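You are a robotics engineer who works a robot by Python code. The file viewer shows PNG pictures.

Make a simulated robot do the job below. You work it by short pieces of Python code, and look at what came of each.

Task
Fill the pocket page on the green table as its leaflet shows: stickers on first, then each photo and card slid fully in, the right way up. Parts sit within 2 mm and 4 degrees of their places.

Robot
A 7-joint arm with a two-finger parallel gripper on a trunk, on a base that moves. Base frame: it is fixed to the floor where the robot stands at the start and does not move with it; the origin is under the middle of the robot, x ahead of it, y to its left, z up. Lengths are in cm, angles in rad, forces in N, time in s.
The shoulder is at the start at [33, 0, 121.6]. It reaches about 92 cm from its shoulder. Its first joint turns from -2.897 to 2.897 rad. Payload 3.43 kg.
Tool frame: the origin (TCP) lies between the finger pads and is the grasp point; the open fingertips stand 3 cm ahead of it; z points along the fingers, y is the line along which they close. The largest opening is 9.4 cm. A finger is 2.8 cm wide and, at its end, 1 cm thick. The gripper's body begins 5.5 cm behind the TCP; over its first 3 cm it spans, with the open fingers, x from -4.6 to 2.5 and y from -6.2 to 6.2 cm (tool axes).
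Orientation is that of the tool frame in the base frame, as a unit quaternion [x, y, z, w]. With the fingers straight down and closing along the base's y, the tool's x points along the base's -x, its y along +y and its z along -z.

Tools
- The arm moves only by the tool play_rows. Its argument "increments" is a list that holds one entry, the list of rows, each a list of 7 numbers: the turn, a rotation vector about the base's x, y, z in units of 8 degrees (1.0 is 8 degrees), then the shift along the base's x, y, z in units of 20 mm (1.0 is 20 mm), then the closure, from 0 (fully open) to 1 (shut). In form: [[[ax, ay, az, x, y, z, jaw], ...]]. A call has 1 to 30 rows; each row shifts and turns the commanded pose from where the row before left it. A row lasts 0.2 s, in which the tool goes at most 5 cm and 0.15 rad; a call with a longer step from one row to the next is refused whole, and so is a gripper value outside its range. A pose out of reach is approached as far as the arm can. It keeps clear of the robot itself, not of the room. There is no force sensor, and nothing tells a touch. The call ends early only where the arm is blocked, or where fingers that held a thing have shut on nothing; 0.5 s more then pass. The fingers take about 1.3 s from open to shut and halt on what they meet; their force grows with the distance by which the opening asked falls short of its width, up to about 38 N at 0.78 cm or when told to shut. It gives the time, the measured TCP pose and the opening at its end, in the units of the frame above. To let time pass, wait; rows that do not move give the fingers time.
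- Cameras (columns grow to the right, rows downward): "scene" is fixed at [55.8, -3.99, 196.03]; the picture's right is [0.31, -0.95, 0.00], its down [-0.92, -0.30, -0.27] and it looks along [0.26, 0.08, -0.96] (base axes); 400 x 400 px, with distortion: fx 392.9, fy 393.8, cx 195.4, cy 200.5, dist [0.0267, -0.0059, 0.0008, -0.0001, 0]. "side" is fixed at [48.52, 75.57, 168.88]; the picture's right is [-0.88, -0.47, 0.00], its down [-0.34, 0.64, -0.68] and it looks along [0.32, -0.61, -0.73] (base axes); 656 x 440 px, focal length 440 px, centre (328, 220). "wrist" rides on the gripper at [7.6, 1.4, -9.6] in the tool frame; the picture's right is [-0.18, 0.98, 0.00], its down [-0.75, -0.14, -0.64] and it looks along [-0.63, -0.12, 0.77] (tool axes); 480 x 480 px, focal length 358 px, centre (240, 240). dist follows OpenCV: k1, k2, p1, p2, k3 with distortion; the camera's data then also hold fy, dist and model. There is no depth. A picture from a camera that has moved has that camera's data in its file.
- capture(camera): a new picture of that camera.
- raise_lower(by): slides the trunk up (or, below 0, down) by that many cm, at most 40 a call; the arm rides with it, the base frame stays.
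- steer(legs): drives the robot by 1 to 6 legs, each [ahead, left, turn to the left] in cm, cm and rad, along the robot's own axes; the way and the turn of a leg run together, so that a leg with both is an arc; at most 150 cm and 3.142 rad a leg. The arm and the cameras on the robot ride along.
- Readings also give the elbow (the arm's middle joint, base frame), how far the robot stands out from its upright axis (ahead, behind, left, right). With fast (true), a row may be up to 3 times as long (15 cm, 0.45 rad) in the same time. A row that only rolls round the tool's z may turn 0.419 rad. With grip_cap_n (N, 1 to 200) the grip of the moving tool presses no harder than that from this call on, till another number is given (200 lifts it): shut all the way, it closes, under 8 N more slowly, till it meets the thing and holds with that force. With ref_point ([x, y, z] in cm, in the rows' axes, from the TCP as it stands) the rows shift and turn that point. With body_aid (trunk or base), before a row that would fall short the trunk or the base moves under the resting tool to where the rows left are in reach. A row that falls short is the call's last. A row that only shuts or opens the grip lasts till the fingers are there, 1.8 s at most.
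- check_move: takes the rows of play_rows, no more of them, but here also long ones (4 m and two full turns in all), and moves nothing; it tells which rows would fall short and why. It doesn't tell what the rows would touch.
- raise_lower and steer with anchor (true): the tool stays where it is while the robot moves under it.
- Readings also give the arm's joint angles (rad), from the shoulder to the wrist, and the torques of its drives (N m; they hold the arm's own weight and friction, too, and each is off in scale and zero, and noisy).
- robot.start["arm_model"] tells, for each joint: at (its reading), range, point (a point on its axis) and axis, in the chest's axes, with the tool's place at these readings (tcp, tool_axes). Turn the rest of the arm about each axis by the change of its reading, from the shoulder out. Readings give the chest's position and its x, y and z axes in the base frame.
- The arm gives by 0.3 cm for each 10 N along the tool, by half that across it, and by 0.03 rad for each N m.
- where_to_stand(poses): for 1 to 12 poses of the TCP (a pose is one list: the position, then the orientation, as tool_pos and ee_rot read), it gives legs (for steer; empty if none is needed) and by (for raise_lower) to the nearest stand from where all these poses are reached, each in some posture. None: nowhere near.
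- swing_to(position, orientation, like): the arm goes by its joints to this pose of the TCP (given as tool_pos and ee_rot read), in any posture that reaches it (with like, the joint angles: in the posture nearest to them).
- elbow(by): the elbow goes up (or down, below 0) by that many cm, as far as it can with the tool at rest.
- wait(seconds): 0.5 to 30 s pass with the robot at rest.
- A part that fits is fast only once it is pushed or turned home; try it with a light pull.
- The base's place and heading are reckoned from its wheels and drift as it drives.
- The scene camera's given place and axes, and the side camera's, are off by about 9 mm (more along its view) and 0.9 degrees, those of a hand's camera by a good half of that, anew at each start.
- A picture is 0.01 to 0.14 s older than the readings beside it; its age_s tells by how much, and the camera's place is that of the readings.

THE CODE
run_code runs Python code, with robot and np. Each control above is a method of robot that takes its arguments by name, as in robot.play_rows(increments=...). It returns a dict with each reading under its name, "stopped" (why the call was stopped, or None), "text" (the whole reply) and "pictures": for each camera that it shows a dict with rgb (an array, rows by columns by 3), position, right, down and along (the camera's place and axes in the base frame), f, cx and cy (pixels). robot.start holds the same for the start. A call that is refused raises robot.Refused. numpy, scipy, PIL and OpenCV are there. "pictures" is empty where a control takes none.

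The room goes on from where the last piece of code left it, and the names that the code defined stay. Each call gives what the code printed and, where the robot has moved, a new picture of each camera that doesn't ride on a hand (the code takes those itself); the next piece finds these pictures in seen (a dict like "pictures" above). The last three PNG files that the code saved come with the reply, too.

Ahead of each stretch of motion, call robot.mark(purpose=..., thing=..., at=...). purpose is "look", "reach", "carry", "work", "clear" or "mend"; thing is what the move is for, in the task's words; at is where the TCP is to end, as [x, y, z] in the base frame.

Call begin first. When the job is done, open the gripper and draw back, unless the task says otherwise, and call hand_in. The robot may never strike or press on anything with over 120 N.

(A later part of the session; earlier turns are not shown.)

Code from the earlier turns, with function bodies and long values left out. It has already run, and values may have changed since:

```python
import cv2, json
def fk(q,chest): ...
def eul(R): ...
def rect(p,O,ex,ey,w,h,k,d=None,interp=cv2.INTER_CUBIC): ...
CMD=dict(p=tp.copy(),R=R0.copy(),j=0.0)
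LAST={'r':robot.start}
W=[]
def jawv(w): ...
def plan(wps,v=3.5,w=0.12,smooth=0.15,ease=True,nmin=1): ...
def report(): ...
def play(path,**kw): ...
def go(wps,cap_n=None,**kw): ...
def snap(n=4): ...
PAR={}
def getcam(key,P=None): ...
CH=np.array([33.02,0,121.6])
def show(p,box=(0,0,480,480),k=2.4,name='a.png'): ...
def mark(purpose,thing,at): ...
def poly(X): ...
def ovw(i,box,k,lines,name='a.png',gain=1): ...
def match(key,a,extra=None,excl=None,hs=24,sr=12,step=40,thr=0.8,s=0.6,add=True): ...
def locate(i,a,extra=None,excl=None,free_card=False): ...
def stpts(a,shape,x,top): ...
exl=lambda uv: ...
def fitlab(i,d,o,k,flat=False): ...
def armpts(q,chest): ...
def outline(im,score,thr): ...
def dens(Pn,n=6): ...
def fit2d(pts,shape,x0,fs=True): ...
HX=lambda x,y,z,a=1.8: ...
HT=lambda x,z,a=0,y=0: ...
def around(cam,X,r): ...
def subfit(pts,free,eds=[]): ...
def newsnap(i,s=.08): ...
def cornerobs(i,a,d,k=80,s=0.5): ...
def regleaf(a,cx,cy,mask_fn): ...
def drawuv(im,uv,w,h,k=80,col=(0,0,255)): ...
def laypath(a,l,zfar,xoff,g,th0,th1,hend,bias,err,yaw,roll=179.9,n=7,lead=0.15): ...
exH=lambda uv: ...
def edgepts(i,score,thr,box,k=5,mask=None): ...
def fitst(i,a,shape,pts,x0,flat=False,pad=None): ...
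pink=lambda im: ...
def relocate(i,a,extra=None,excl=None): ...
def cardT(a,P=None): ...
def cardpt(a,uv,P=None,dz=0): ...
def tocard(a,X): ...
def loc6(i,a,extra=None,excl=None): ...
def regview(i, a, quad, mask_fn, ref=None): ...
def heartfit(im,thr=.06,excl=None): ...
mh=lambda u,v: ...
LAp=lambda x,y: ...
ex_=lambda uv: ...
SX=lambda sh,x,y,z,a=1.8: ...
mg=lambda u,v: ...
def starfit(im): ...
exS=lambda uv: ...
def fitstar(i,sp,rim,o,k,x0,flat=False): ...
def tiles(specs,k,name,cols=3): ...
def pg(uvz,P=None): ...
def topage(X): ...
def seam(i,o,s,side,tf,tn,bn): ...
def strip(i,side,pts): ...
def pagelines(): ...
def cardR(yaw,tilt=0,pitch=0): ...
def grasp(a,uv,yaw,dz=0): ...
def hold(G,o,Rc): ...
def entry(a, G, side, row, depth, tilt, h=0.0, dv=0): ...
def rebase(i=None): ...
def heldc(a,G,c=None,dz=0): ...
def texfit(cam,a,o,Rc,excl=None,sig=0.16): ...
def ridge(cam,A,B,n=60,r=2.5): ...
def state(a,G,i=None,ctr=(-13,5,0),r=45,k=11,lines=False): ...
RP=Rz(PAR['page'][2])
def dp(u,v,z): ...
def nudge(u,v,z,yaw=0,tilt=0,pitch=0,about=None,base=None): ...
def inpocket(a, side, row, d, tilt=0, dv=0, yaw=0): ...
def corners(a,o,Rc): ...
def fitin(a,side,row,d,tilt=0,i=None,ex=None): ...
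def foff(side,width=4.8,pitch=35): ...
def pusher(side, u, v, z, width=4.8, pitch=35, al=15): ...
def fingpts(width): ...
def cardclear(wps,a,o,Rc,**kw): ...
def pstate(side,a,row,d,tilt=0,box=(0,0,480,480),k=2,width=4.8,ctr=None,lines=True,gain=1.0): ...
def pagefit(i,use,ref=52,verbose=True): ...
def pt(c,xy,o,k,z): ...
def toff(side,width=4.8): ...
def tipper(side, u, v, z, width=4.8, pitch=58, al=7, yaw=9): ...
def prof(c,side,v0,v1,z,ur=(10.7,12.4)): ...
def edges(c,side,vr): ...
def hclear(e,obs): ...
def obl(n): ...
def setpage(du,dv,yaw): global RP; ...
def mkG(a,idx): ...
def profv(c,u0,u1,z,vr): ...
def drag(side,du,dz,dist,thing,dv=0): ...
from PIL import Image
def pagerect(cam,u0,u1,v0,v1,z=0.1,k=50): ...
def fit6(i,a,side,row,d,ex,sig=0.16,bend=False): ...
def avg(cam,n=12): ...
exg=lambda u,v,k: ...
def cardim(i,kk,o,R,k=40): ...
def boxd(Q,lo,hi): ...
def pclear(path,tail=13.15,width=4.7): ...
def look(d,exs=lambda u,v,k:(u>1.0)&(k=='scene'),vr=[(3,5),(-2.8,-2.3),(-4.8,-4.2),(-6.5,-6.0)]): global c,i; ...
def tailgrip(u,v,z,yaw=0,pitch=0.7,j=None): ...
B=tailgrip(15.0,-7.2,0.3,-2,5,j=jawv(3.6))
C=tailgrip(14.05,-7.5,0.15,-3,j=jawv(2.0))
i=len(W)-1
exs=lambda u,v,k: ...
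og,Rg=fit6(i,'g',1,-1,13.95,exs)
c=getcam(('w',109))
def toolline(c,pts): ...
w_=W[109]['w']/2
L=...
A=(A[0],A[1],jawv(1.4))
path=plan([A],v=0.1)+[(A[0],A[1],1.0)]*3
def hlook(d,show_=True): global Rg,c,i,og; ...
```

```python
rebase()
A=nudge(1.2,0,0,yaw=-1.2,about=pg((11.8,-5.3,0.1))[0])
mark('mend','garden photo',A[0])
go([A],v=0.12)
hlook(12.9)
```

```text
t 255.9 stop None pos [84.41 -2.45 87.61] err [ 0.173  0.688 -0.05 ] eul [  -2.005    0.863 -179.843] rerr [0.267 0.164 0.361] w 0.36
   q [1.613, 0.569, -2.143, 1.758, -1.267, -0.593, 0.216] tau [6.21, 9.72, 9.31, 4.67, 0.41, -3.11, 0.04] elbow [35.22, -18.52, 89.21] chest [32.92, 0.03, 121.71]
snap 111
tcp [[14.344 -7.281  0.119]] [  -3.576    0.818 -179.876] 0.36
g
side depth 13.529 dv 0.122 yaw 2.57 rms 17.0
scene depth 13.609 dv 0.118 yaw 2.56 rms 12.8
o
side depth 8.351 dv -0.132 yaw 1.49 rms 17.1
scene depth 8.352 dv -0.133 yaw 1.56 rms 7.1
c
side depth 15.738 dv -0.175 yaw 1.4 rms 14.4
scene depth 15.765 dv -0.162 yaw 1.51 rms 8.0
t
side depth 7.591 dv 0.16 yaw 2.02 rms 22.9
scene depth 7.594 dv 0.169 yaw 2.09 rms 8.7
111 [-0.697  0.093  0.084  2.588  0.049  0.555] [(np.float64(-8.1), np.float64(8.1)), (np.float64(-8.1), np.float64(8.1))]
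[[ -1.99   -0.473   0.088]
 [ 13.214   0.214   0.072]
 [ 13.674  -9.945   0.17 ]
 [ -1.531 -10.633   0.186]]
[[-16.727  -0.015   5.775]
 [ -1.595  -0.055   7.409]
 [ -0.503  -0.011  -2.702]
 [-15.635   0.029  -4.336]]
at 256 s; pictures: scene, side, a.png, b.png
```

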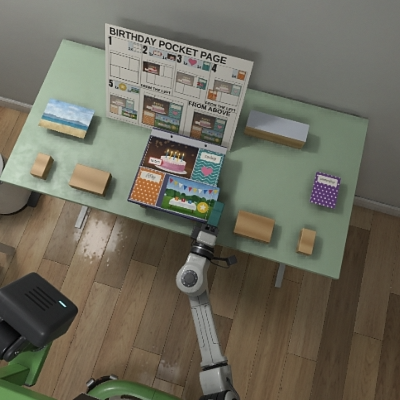

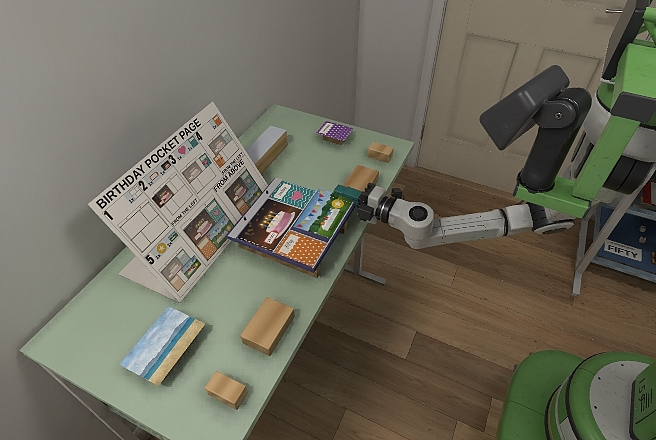

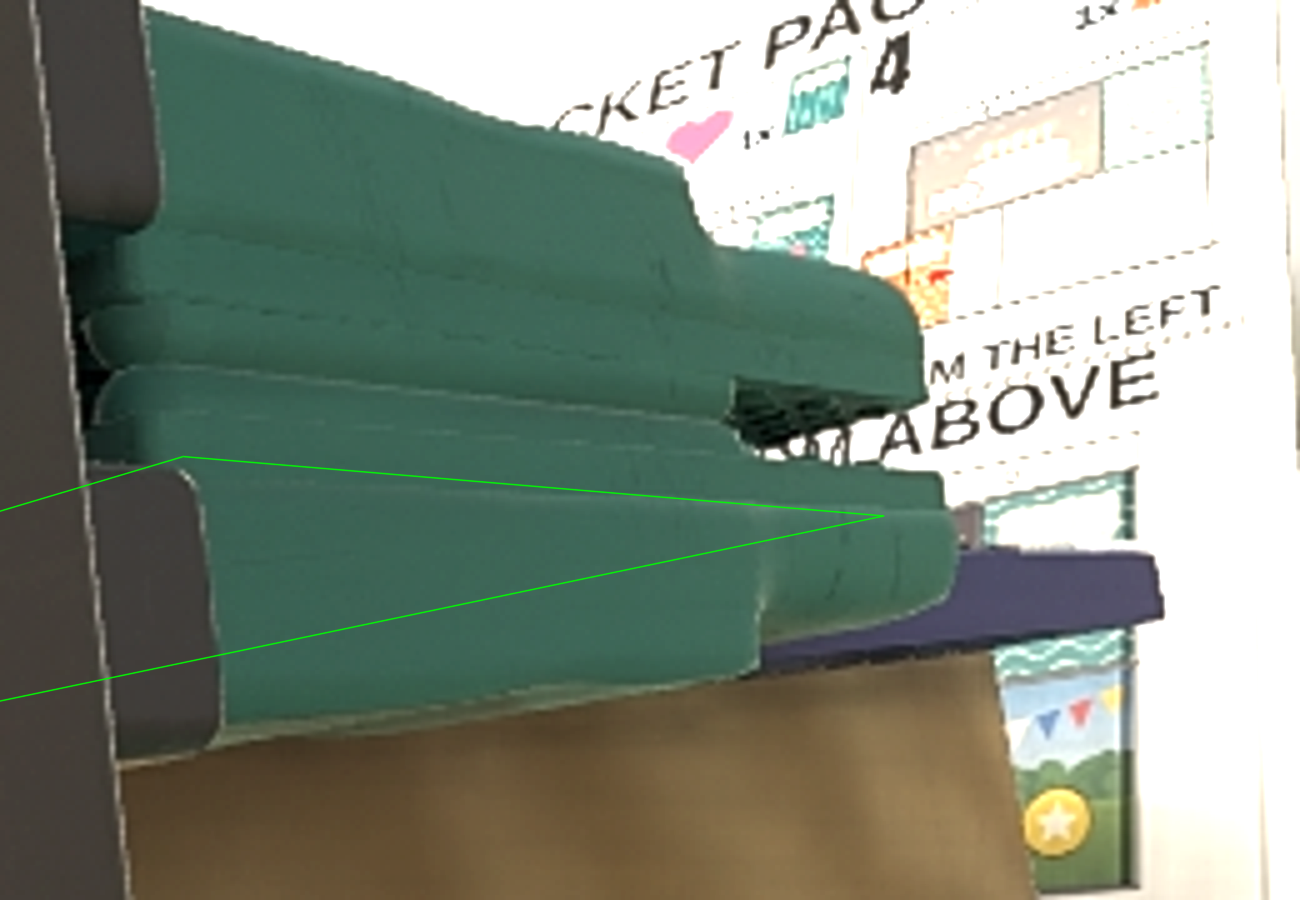

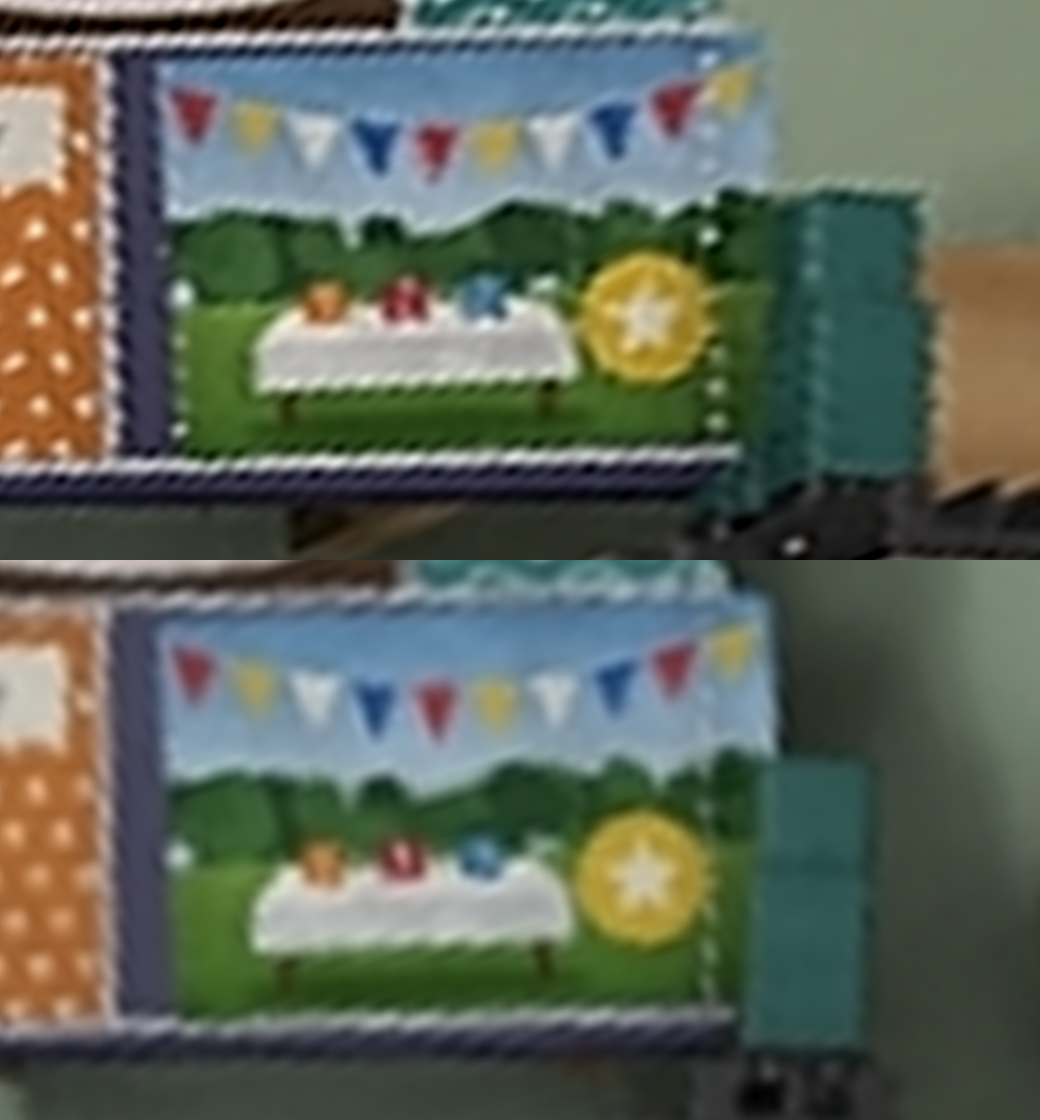

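```python
play([(CMD['p'],CMD['R'],1.0)]*2,grip_cap_n=36)
LAST['r']=robot.wait(seconds=5); report()
hlook(13.55)
```

```text
t 256.6 stop None pos [84.42 -2.49 87.63] err [ 0.183  0.648 -0.03 ] eul [  -2.119    0.977 -179.846] rerr [0.269 0.279 0.246] w 0.33
   q [1.611, 0.569, -2.143, 1.759, -1.264, -0.593, 0.213] tau [6.69, 10.41, 9.73, 4.89, 0.31, -3.19, 0.04] elbow [35.22, -18.52, 89.21] chest [32.92, 0.02, 121.71]
t 261.6 stop None pos [84.55 -2.5  87.73] err [0.313 0.638 0.07 ] eul [  -2.12     0.748 -179.842] rerr [0.264 0.05  0.246] w 0.33
   q [1.613, 0.569, -2.145, 1.759, -1.265, -0.595, 0.213] tau [6.72, 10.57, 9.31, 4.1, 0.32, -3.1, 0.13] elbow [35.22, -18.52, 89.21] chest [32.92, 0.02, 121.71]
snap 112
tcp [[14.357 -7.252  0.161]] [  -3.651    0.809 -179.892] 0.33
g
side depth 13.473 dv 0.133 yaw 2.74 rms 15.9
scene depth 13.566 dv 0.122 yaw 2.51 rms 9.6
o
side depth 8.381 dv -0.146 yaw 1.61 rms 17.5
scene depth 8.391 dv -0.143 yaw 1.65 rms 7.2
c
side depth 15.752 dv -0.181 yaw 1.58 rms 14.4
scene depth 15.78 dv -0.166 yaw 1.62 rms 7.9
t
side depth 7.577 dv 0.175 yaw 2.07 rms 23.0
scene depth 7.581 dv 0.194 yaw 2.2 rms 8.6
112 [-0.007  0.087  0.111  2.516 -0.127  0.731] [(np.float64(-8.1), np.float64(8.0)), (np.float64(-8.1), np.float64(8.1))]
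[[ -1.944  -0.47    0.077]
 [ 13.262   0.198   0.106]
 [ 13.708  -9.961   0.236]
 [ -1.497 -10.63    0.207]]
[[-16.7     0.035   5.731]
 [ -1.568  -0.046   7.365]
 [ -0.476  -0.036  -2.746]
 [-15.607   0.046  -4.381]]
at 262 s; pictures: scene, side, a.png, b.png
```

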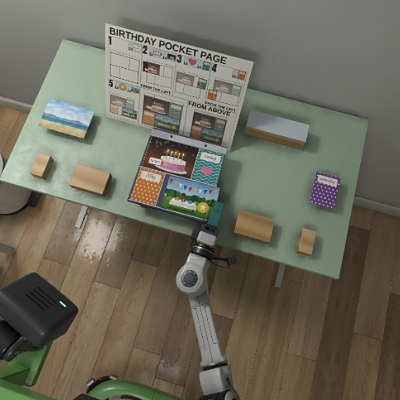

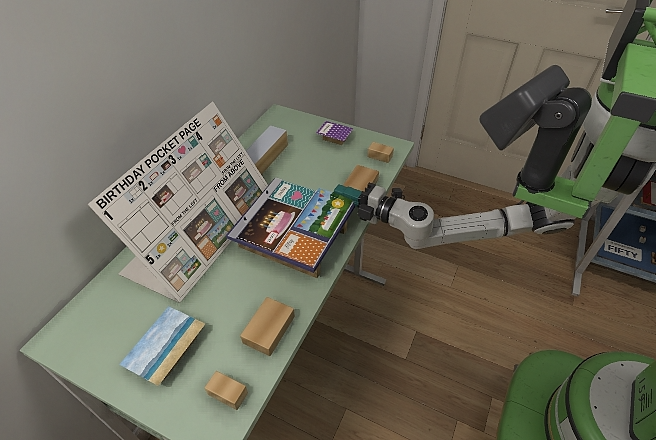

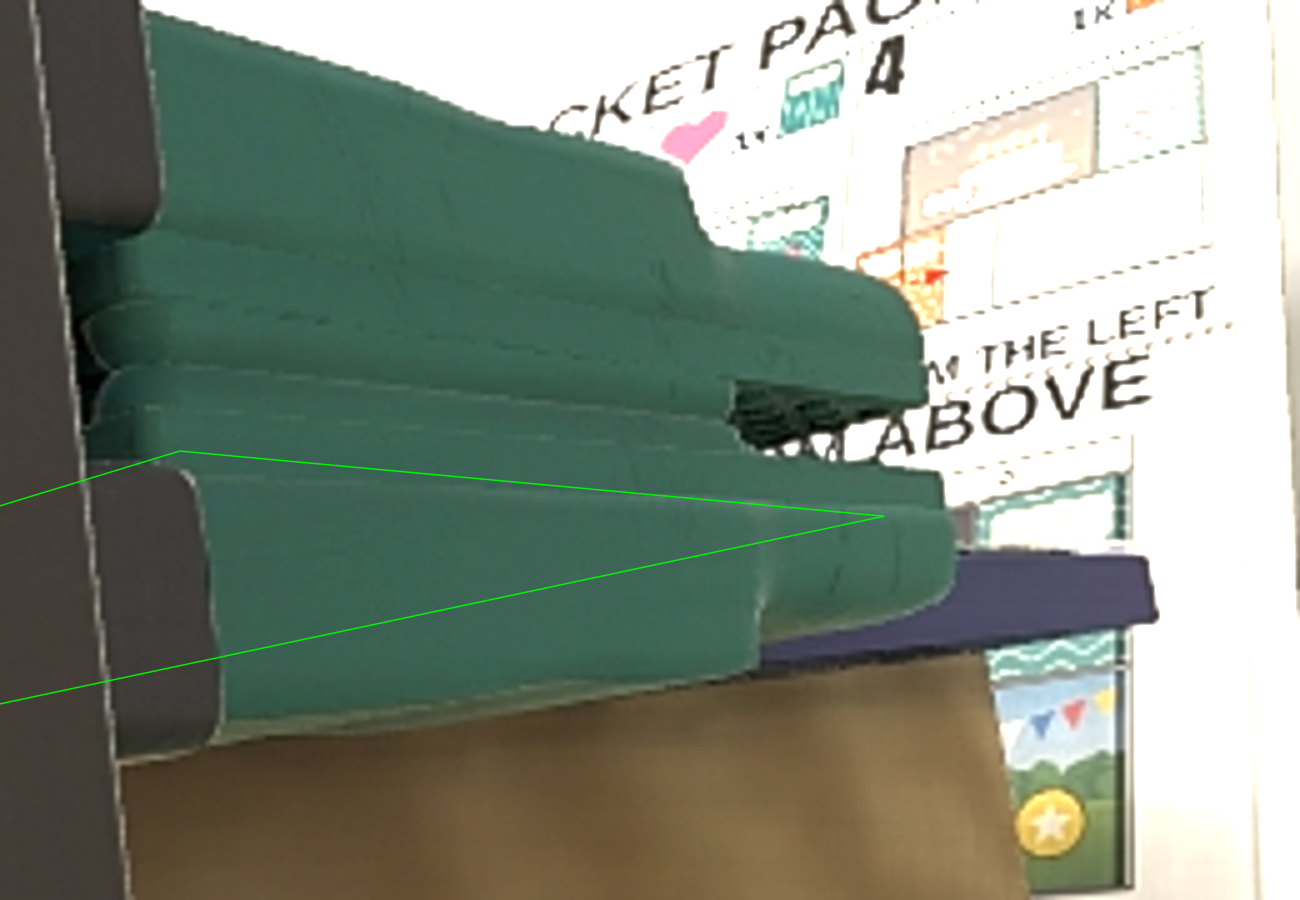

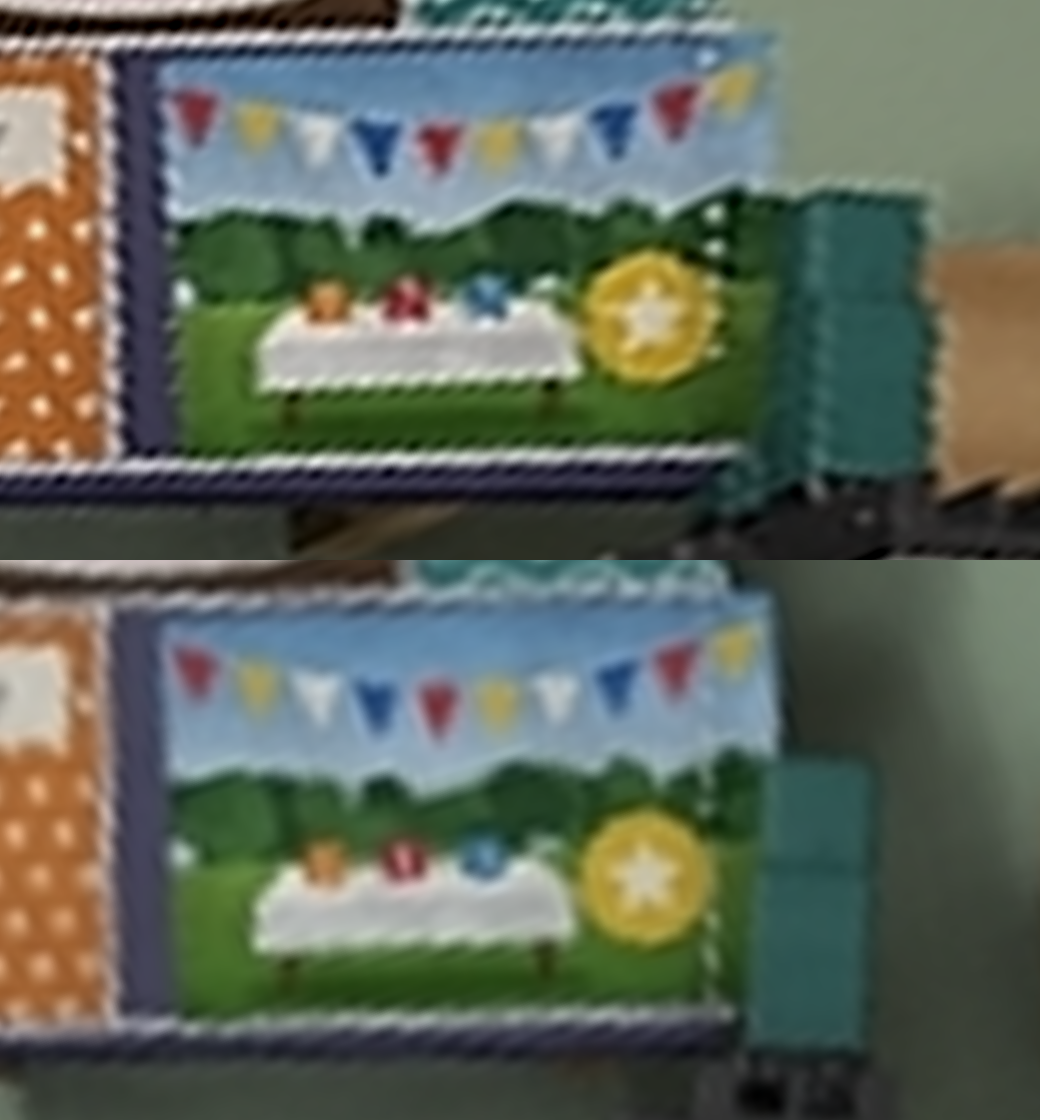

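```python
print([k for k in W[110]['r'].keys()] if isinstance(W[110]['r'],dict) else type(W[110]['r']))
# seam brightness along u
def seamint(i,kk,du,dv,yaw):
    sv=PAR['page'].copy(); setpage(du,dv,yaw); cam=dict(getcam((kk,i))); cam['rgb']=cam['rgb'].astype(np.float32)
    im=rect(cam,pg((-11,-10.0,0.2))[0],dp(1,0,0),dp(0,-1,0),22,1.0,20,interp=cv2.INTER_LINEAR)
    setpage(-0.127,-0.017,-0.43)
    return im[...,2].mean(0).reshape(11,-1).mean(1).round()
for kk in ('scene','side'):
    print(kk); print(seamint(104,kk,-0.075,0.003,-0.37)); print(seamint(106,kk,-0.127,-0.017,-0.43)); print(seamint(109,kk,-0.03,-0.02,-0.4)); print(seamint(112,kk,0.24,0.0,0.79))
```

```text
['stopped', 'text', 'taken']
scene
[108. 109. 111. 109. 112. 107.  95.  96.  93.  95.  92.]
[109. 108. 111. 110.  86.  85.  84.  90.  84.  89.  73.]
[109. 108. 110. 111.  87.  84.  85.  90.  85.  90.  80.]
[104. 106. 104. 108.  86.  79.  85.  87.  85.  88.  79.]
side
[103. 109. 107. 111. 108. 104.  96.  95.  97.  95.  92.]
[101. 107. 103. 109.  83.  84.  89.  90.  91.  90.  90.]
[103. 108. 102. 109.  85.  85.  90.  91.  91.  87.  80.]
[103. 106. 106. 109.  86.  83.  88.  89.  90.  87.  80.]
at 262 s; pictures: none, as the robot has not moved
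```

```python
TAU0=(np.array([-0.26, 5.98, 5.05, 6.75, -0.51, -0.3, 0.12])+np.array([-0.75, 6.63, 4.61, 6.71, -0.52, -0.23, 0.16]))/2
def wrench(tau=None,q=None):
    q=np.array(LAST['r']['joint angles'] if q is None else q); tau=np.array(LAST['r']['joint torques'] if tau is None else tau)
    x,R,pts,axs=fk(q,CH); J=np.array([np.r_[np.cross(a,x-p)/100,a] for p,a in zip(pts,axs)])
    sg=np.array([.4,.5,.4,.4,.1,.1,.05]); pr=np.diag([1/100]*3+[1/0.6]*3)
    F=np.linalg.lstsq(np.vstack([J/sg[:,None],pr]),np.r_[(tau-TAU0)/sg,np.zeros(6)],rcond=None)[0]
    tp=lambda a:np.array([-(RP.T@a)[1],(RP.T@a)[0],a[2]])
    print('F(u,v,z)',tp(F[:3]).round(1),'M',tp(F[3:]).round(2),'res',(J@F-(tau-TAU0)).round(2)); return F
wrench([6.21, 9.72, 9.31, 4.67, 0.41, -3.11, 0.04]); wrench([6.69, 10.41, 9.73, 4.89, 0.31, -3.19, 0.04]); wrench()
# fine look at near seam in the scene picture
ims=[]
for i,pp in ((104,(-0.075,0.003,-0.37)),(109,(-0.03,-0.02,-0.4)),(112,(0.24,0,0.79))):
    setpage(*pp)
    ims.append(np.hstack([pagerect(getcam((kk,i)),-7,13,-12,-9,0.2,38) for kk in ('scene','side')]))
setpage(-0.127,-0.017,-0.43)
Image.fromarray(np.vstack(ims)).resize((1520,1026)).save('a.png')
```

```text
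F(u,v,z) [11.  -6.4  1.6] M [-0.66 -0.05 -0.65] res [-0.2   0.54  0.07 -0.22 -0.05  0.01  0.02]
F(u,v,z) [12.4 -8.   2.3] M [-0.57 -0.05 -0.37] res [-0.16  0.37  0.06 -0.19 -0.04  0.    0.01]
F(u,v,z) [12.8 -8.7 -0. ] M [-0.11 -0.   -0.2 ] res [-0.13  0.27  0.01 -0.04 -0.01 -0.    0.  ]
at 262 s; pictures: a.png
```

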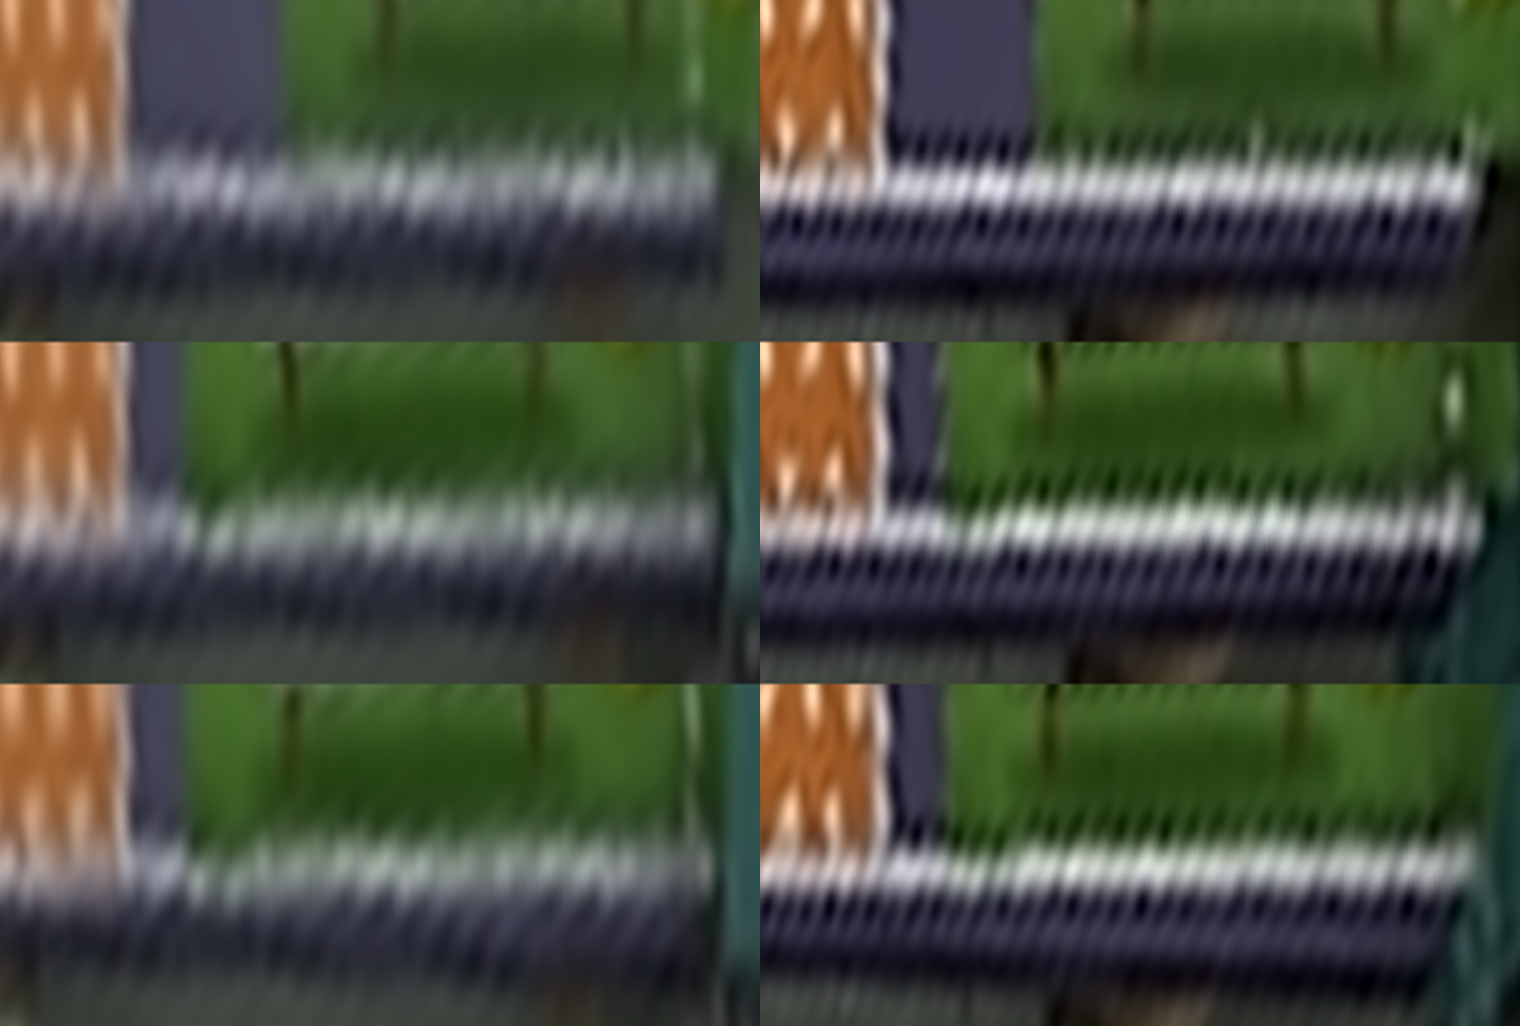

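```python
def rel(d):
    i=len(W)-1; out={}
    for a,side,row,dd,ex in (('g',1,-1,d,exs),('o',-1,-1,7.9,None),('c',-1,1,15.52,None),('t',1,1,7.84,None)):
        w=PAR['csz'][0 if a in 'cg' else 1]/2; o,Rc=inpocket(a,side,row,dd,0); uf=side*(dd-w-0.6)
        xs=[texfit(getcam((kk,i)),a,o,Rc,lambda u,v:(np.abs(u-uf)<0.45)|(ex(u,v,kk) if ex else False))[2] for kk in ('side','scene')]
        out[a]=(topage(o)[0],np.array(xs))
    return out
A=nudge(0,0,-0.65,pitch=-0.3)
mark('mend','garden photo',A[0])
go([A],v=0.12); wrench()
hlook(13.5)
```

```text
t 263.3 stop None pos [84.46 -2.52 87.58] err [0.223 0.618 0.57 ] eul [  -2.405    0.807 -179.788] rerr [ 0.314  0.405 -0.039] w 0.33
   q [1.613, 0.565, -2.143, 1.752, -1.276, -0.592, 0.227] tau [7.4, 10.63, 3.91, -3.97, 2.41, -2.38, -0.14] elbow [35.36, -18.26, 89.14] chest [33.04, 0.18, 121.75]
F(u,v,z) [ 13.2 -11.3 -17.2] M [-1.09 -0.19 -0.36] res [-0.35  0.61  0.1  -0.35 -0.07 -0.01  0.03]
snap 113
tcp [[14.393 -7.297  0.044]] [  -3.765    0.739 -179.727] 0.33
g
side depth 13.504 dv 0.109 yaw 2.59 rms 16.2
scene depth 13.562 dv 0.105 yaw 2.4 rms 9.5
o
side depth 8.38 dv -0.145 yaw 1.55 rms 17.7
scene depth 8.386 dv -0.142 yaw 1.63 rms 7.2
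c
side depth 15.75 dv -0.18 yaw 1.42 rms 14.3
scene depth 15.778 dv -0.166 yaw 1.57 rms 8.0
t
side depth 7.597 dv 0.162 yaw 2.07 rms 22.9
scene depth 7.576 dv 0.177 yaw 2.18 rms 8.7
113 [-0.057  0.08   0.068  2.405  0.004  0.58 ] [(np.float64(-8.1), np.float64(8.1)), (np.float64(-8.0), np.float64(8.1))]
[[ -1.935  -0.462   0.064]
 [ 13.272   0.177   0.06 ]
 [ 13.698  -9.984   0.163]
 [ -1.508 -10.623   0.167]]
[[-16.742  -0.015   5.747]
 [ -1.611  -0.104   7.383]
 [ -0.517  -0.081  -2.728]
 [-15.649   0.008  -4.364]]
at 263 s; pictures: scene, side, a.png, b.png
```

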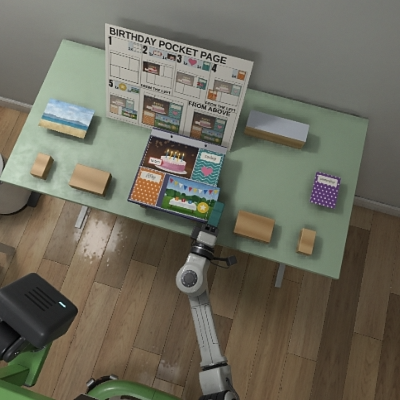

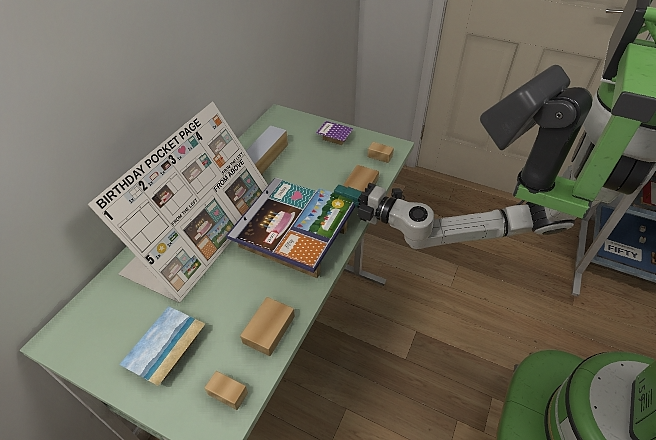

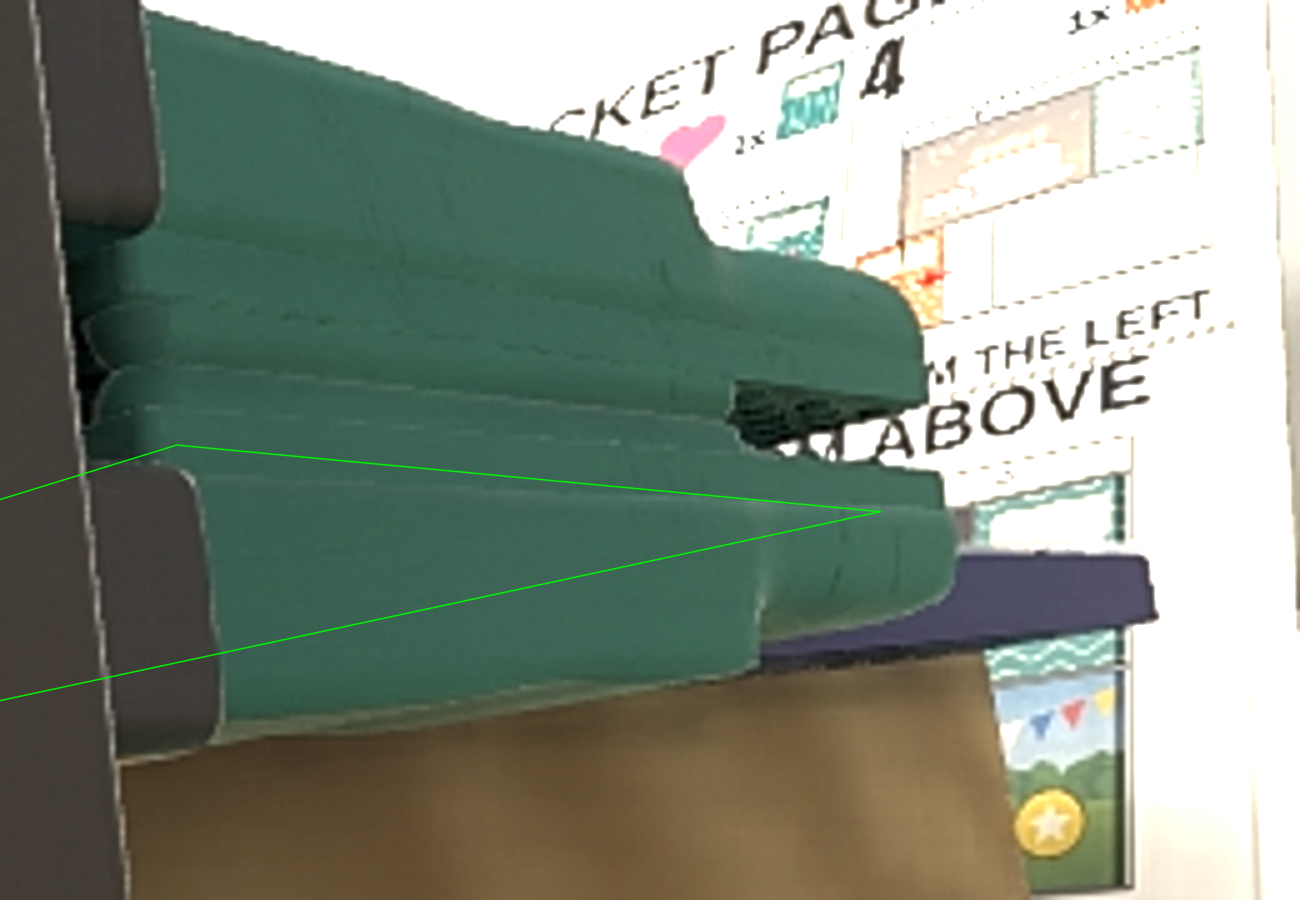

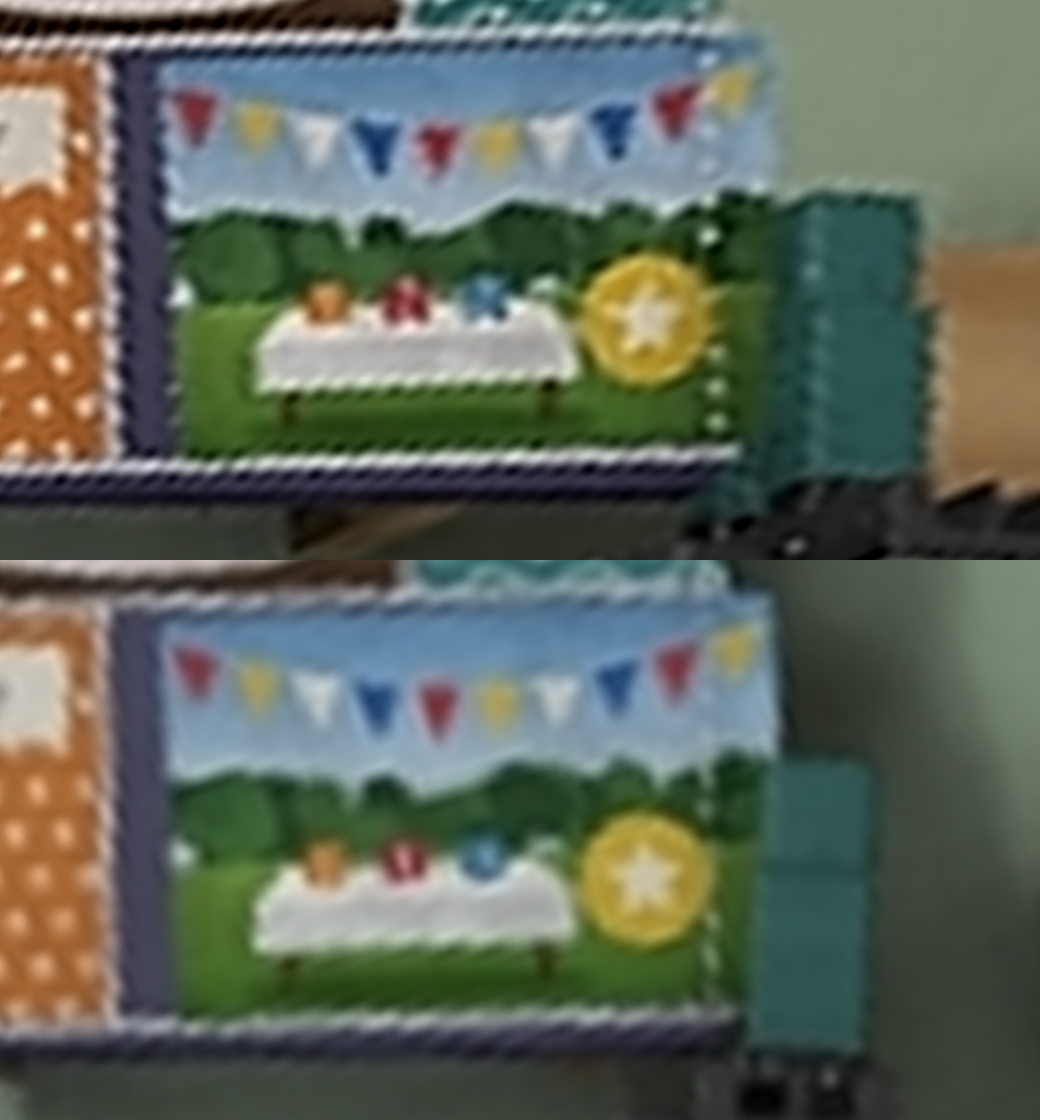

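```python
A=nudge(0,0,0.6,pitch=0.2); B=nudge(0.25,-0.35,0,base=A)
mark('mend','garden photo',B[0])
go([A,B],v=0.12,smooth=0.05); wrench()
hlook(13.5)
def relall(i,d):
    out={}
    for a,side,row,dd,ex in (('g',1,-1,d,exs),('o',-1,-1,7.9+(14.08-d),None),('c',-1,1,15.52+(14.08-d)/2,None),('t',1,1,7.84-(14.08-d)/2,None)):
        w=PAR['csz'][0 if a in 'cg' else 1]/2; o,Rc=inpocket(a,side,row,dd,0); uf=side*({'g':14.08,'o':7.9,'c':15.52,'t':7.84}[a]-w-0.6)
        xs=np.array([texfit(getcam((kk,i)),a,o,Rc,lambda u,v:(np.abs(u-uf)<0.45)|(ex(u,v,kk) if ex else False))[2] for kk in ('side','scene')])
        out[a]=np.r_[topage(o)[0][:2],0]+xs
    return out
RA={}
def relrep(i,d,ref=109):
    for j,dj in ((ref,13.95),(i,d)):
        if j not in RA: RA[j]=relall(j,dj)
    for k in (0,1):
        A=[];b=[]
        for a in 'oct':
            p=RA[ref][a][k]; dd=RA[i][a][k]-p; A+=[[1,0,-p[1]/57.3],[0,1,p[0]/57.3],[0,0,0.06]]; b+=[dd[0],dd[1],dd[2]*.06]
        x=np.linalg.lstsq(np.array(A),np.array(b),rcond=None)[0]; p=RA[ref]['g'][k]; dd=RA[i]['g'][k]-p-[x[0]-p[1]*x[2]/57.3,x[1]+p[0]*x[2]/57.3,x[2]]
        print(i,('side','scene')[k],'page',x,'garden rel',dd,'nose dv',round(dd[1]-7.6*dd[2]/57.3,3),'mouth dv',round(dd[1]+6.4*dd[2]/57.3,3),'near du',round(dd[0]+5.1*dd[2]/57.3,3))
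for j,d in ((105,14.2),(106,14.08),(107,14.03),(108,13.95),(110,13.93),(111,13.57),(112,13.52),(113,13.53),(114,13.53)): relrep(j,d)
```

```text
t 265.7 stop None pos [84.42 -2.52 87.6 ] err [ 0.526  0.877 -0.01 ] eul [ -2.406   0.802 179.983] rerr [ 0.09   0.21  -0.038] w 0.33
   q [1.614, 0.571, -2.149, 1.759, -1.267, -0.6, 0.215] tau [9.37, 12.02, 10.09, 4.22, 0.56, -4.24, 0.06] elbow [35.43, -18.27, 89.28] chest [33.04, 0.01, 121.62]
F(u,v,z) [ 16.6 -17.6   2.2] M [-0.8  -0.01 -0.5 ] res [-0.16  0.41  0.08 -0.26 -0.06  0.01  0.02]
snap 114
tcp [[14.397 -7.368  0.046]] [ -3.854   0.788 179.952] 0.33
g
side depth 13.492 dv 0.099 yaw 2.49 rms 16.3
scene depth 13.561 dv 0.09 yaw 2.26 rms 9.5
o
side depth 8.394 dv -0.14 yaw 1.5 rms 17.9
scene depth 8.377 dv -0.139 yaw 1.59 rms 7.0
c
side depth 15.762 dv -0.177 yaw 1.4 rms 14.3
scene depth 15.778 dv -0.165 yaw 1.53 rms 8.0
t
side depth 7.591 dv 0.155 yaw 2.06 rms 23.2
scene depth 7.576 dv 0.167 yaw 2.16 rms 8.8
114 [-0.054  0.065  0.076  2.332  0.122  0.602] [(np.float64(-8.1), np.float64(8.1)), (np.float64(-8.0), np.float64(8.1))]
[[ -1.926  -0.466   0.086]
 [ 13.281   0.153   0.05 ]
 [ 13.695 -10.008   0.157]
 [ -1.512 -10.627   0.192]]
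[[-16.75   -0.133   5.788]
 [ -1.619  -0.108   7.428]
 [ -0.523  -0.074  -2.682]
 [-15.654  -0.1    -4.323]]
105 side page [-0.176  0.017 -0.453] garden rel [ 0.083  0.047 -0.172] nose dv 0.07 mouth dv 0.028 near du 0.068
105 scene page [-0.191  0.015 -0.48 ] garden rel [-0.018  0.028  0.066] nose dv 0.019 mouth dv 0.035 near du -0.012
106 side page [-0.101  0.007 -0.062] garden rel [0.016 0.003 0.082] nose dv -0.008 mouth dv 0.012 near du 0.023
106 scene page [-0.091  0.006 -0.065] garden rel [0.003 0.    0.05 ] nose dv -0.007 mouth dv 0.006 near du 0.008
107 side page [-0.101  0.007 -0.063] garden rel [0.017 0.004 0.08 ] nose dv -0.006 mouth dv 0.013 near du 0.024
107 scene page [-0.091  0.007 -0.063] garden rel [ 0.005 -0.001 -0.025] nose dv 0.002 mouth dv -0.004 near du 0.003
108 side page [-0.002 -0.002 -0.004] garden rel [ 0.004  0.001 -0.002] nose dv 0.001 mouth dv 0.001 near du 0.004
108 scene page [ 0.001 -0.001 -0.003] garden rel [ 0.004  0.003 -0.006] nose dv 0.004 mouth dv 0.002 near du 0.003
110 side page [0.01  0.032 0.11 ] garden rel [-0.003 -0.004 -0.002] nose dv -0.004 mouth dv -0.005 near du -0.003
110 scene page [-0.002  0.027  0.104] garden rel [0.001 0.001 0.048] nose dv -0.006 mouth dv 0.006 near du 0.006
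111 side page [0.263 0.017 1.125] garden rel [ 0.002 -0.015 -0.112] nose dv -0.0 mouth dv -0.028 near du -0.008
111 scene page [0.239 0.007 1.116] garden rel [ 0.013  0.002 -0.044] nose dv 0.008 mouth dv -0.003 near du 0.009
112 side page [0.289 0.018 1.233] garden rel [ 0.029 -0.019 -0.195] nose dv 0.007 mouth dv -0.041 near du 0.012
112 scene page [0.265 0.012 1.24 ] garden rel [ 0.024 -0.01  -0.196] nose dv 0.016 mouth dv -0.032 near du 0.006
113 side page [0.276 0.013 1.199] garden rel [ 0.015 -0.034 -0.293] nose dv 0.005 mouth dv -0.066 near du -0.011
113 scene page [0.262 0.006 1.189] garden rel [ 0.035 -0.018 -0.27 ] nose dv 0.017 mouth dv -0.049 near du 0.011
114 side page [0.285 0.013 1.174] garden rel [ 0.02  -0.042 -0.35 ] nose dv 0.005 mouth dv -0.081 near du -0.011
114 scene page [0.257 0.003 1.145] garden rel [ 0.044 -0.026 -0.375] nose dv 0.023 mouth dv -0.068 near du 0.011
at 266 s; pictures: scene, side, a.png, b.png
```

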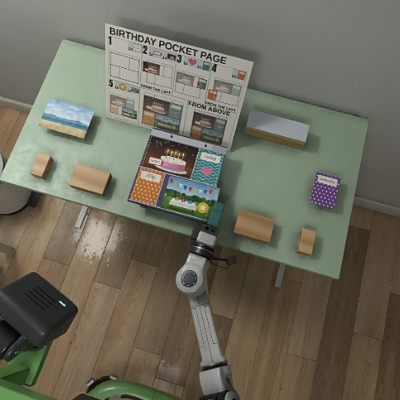

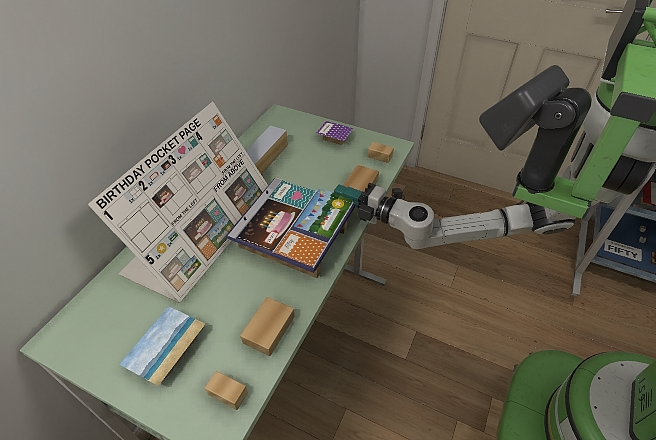

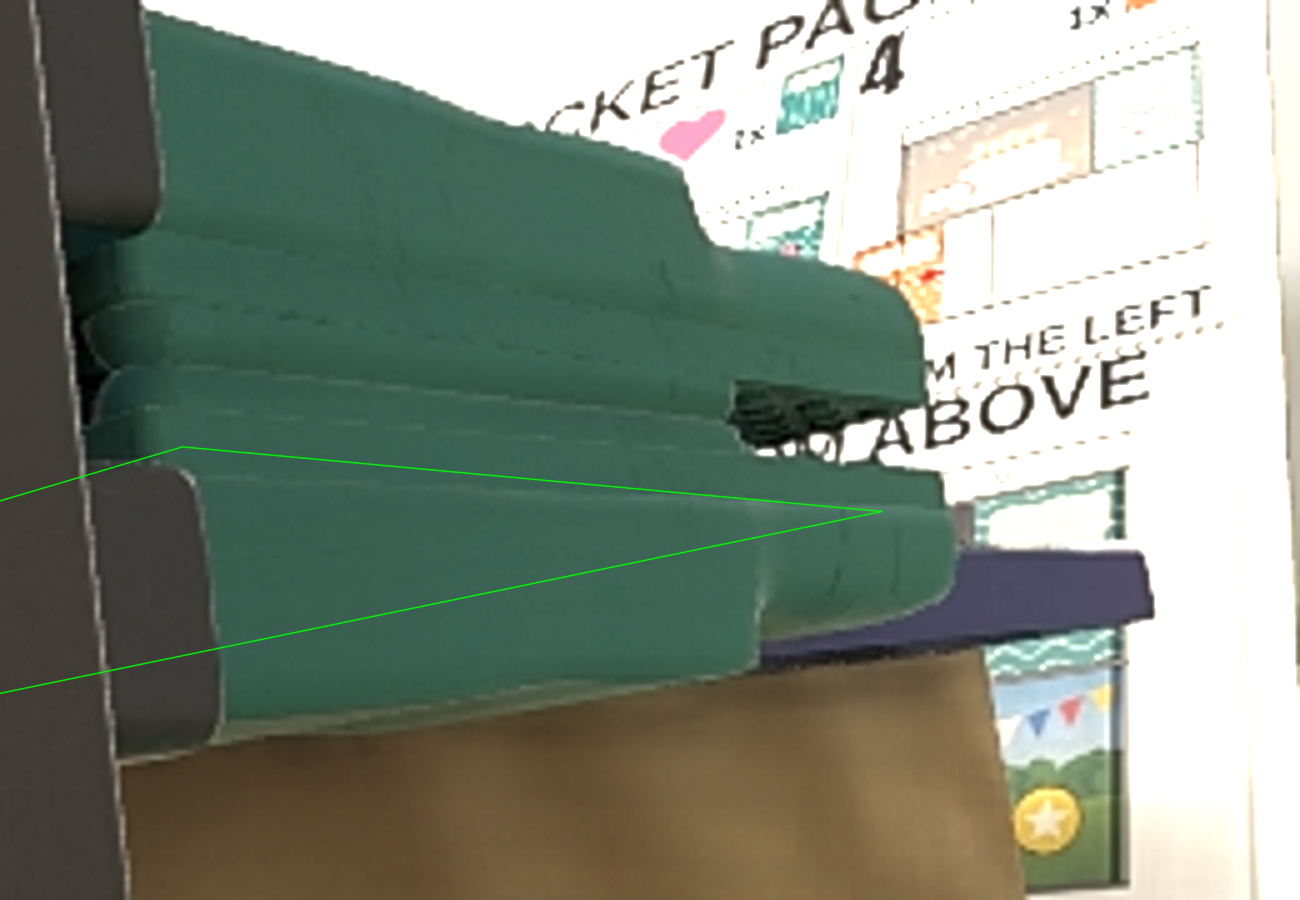

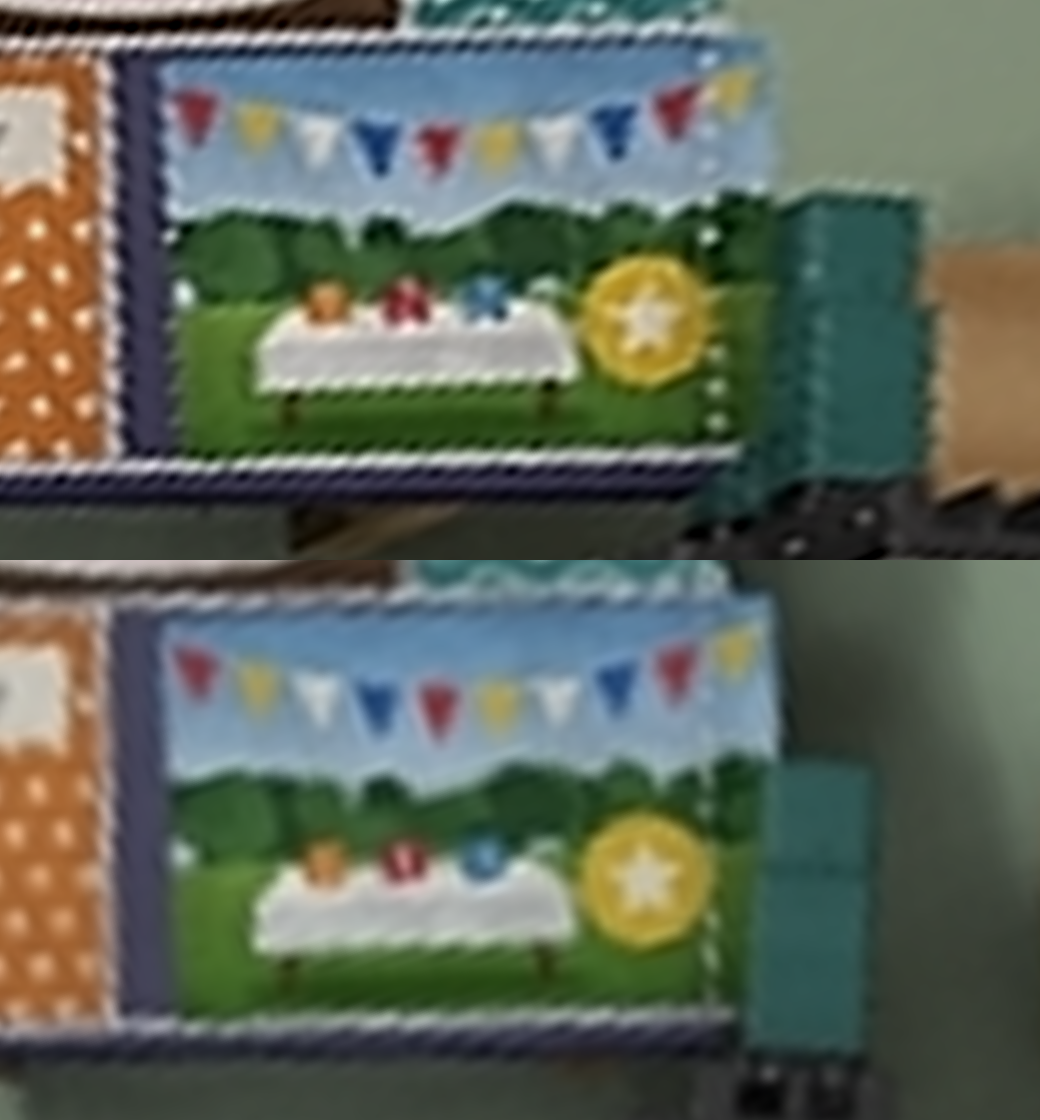

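```python
LAST['r']=robot.wait(seconds=25); report(); wrench()
snap(); relrep(115,13.5)
c=getcam(('w',115)); og,Rg=fit6(115,'g',1,-1,13.5,exs); print((corners('g',og,Rg)-c['tp'])@c['tR'])
```

```text
t 290.7 stop None pos [84.24 -2.56 87.72] err [0.346 0.837 0.11 ] eul [ -2.751   0.799 179.866] rerr [-0.027  0.212 -0.381] w 0.33
   q [1.618, 0.571, -2.152, 1.763, -1.267, -0.606, 0.211] tau [8.29, 11.66, 9.78, 4.24, 0.56, -3.69, 0.07] elbow [35.17, -18.29, 89.34] chest [33.01, -0.0, 121.64]
F(u,v,z) [ 15.4 -13.9   1.7] M [-0.74 -0.   -0.24] res [-0.13  0.25  0.07 -0.24 -0.05  0.    0.02]
snap 115
115 side page [0.28  0.008 1.195] garden rel [ 0.102 -0.083 -0.803] nose dv 0.023 mouth dv -0.173 near du 0.031
115 scene page [0.267 0.002 1.183] garden rel [ 0.125 -0.077 -0.958] nose dv 0.05 mouth dv -0.184 near du 0.04
115 [0.037 0.023 0.069 1.834 0.024 0.679] [(np.float64(-8.1), np.float64(8.1)), (np.float64(-8.0), np.float64(8.1))]
[[ -1.794  -0.441   0.058]
 [ 13.419   0.046   0.049]
 [ 13.744 -10.118   0.169]
 [ -1.468 -10.605   0.178]]
[[-16.736  -0.036   5.88 ]
 [ -1.599  -0.015   7.47 ]
 [ -0.537   0.005  -2.644]
 [-15.673  -0.017  -4.235]]
at 291 s; pictures: scene, side
```

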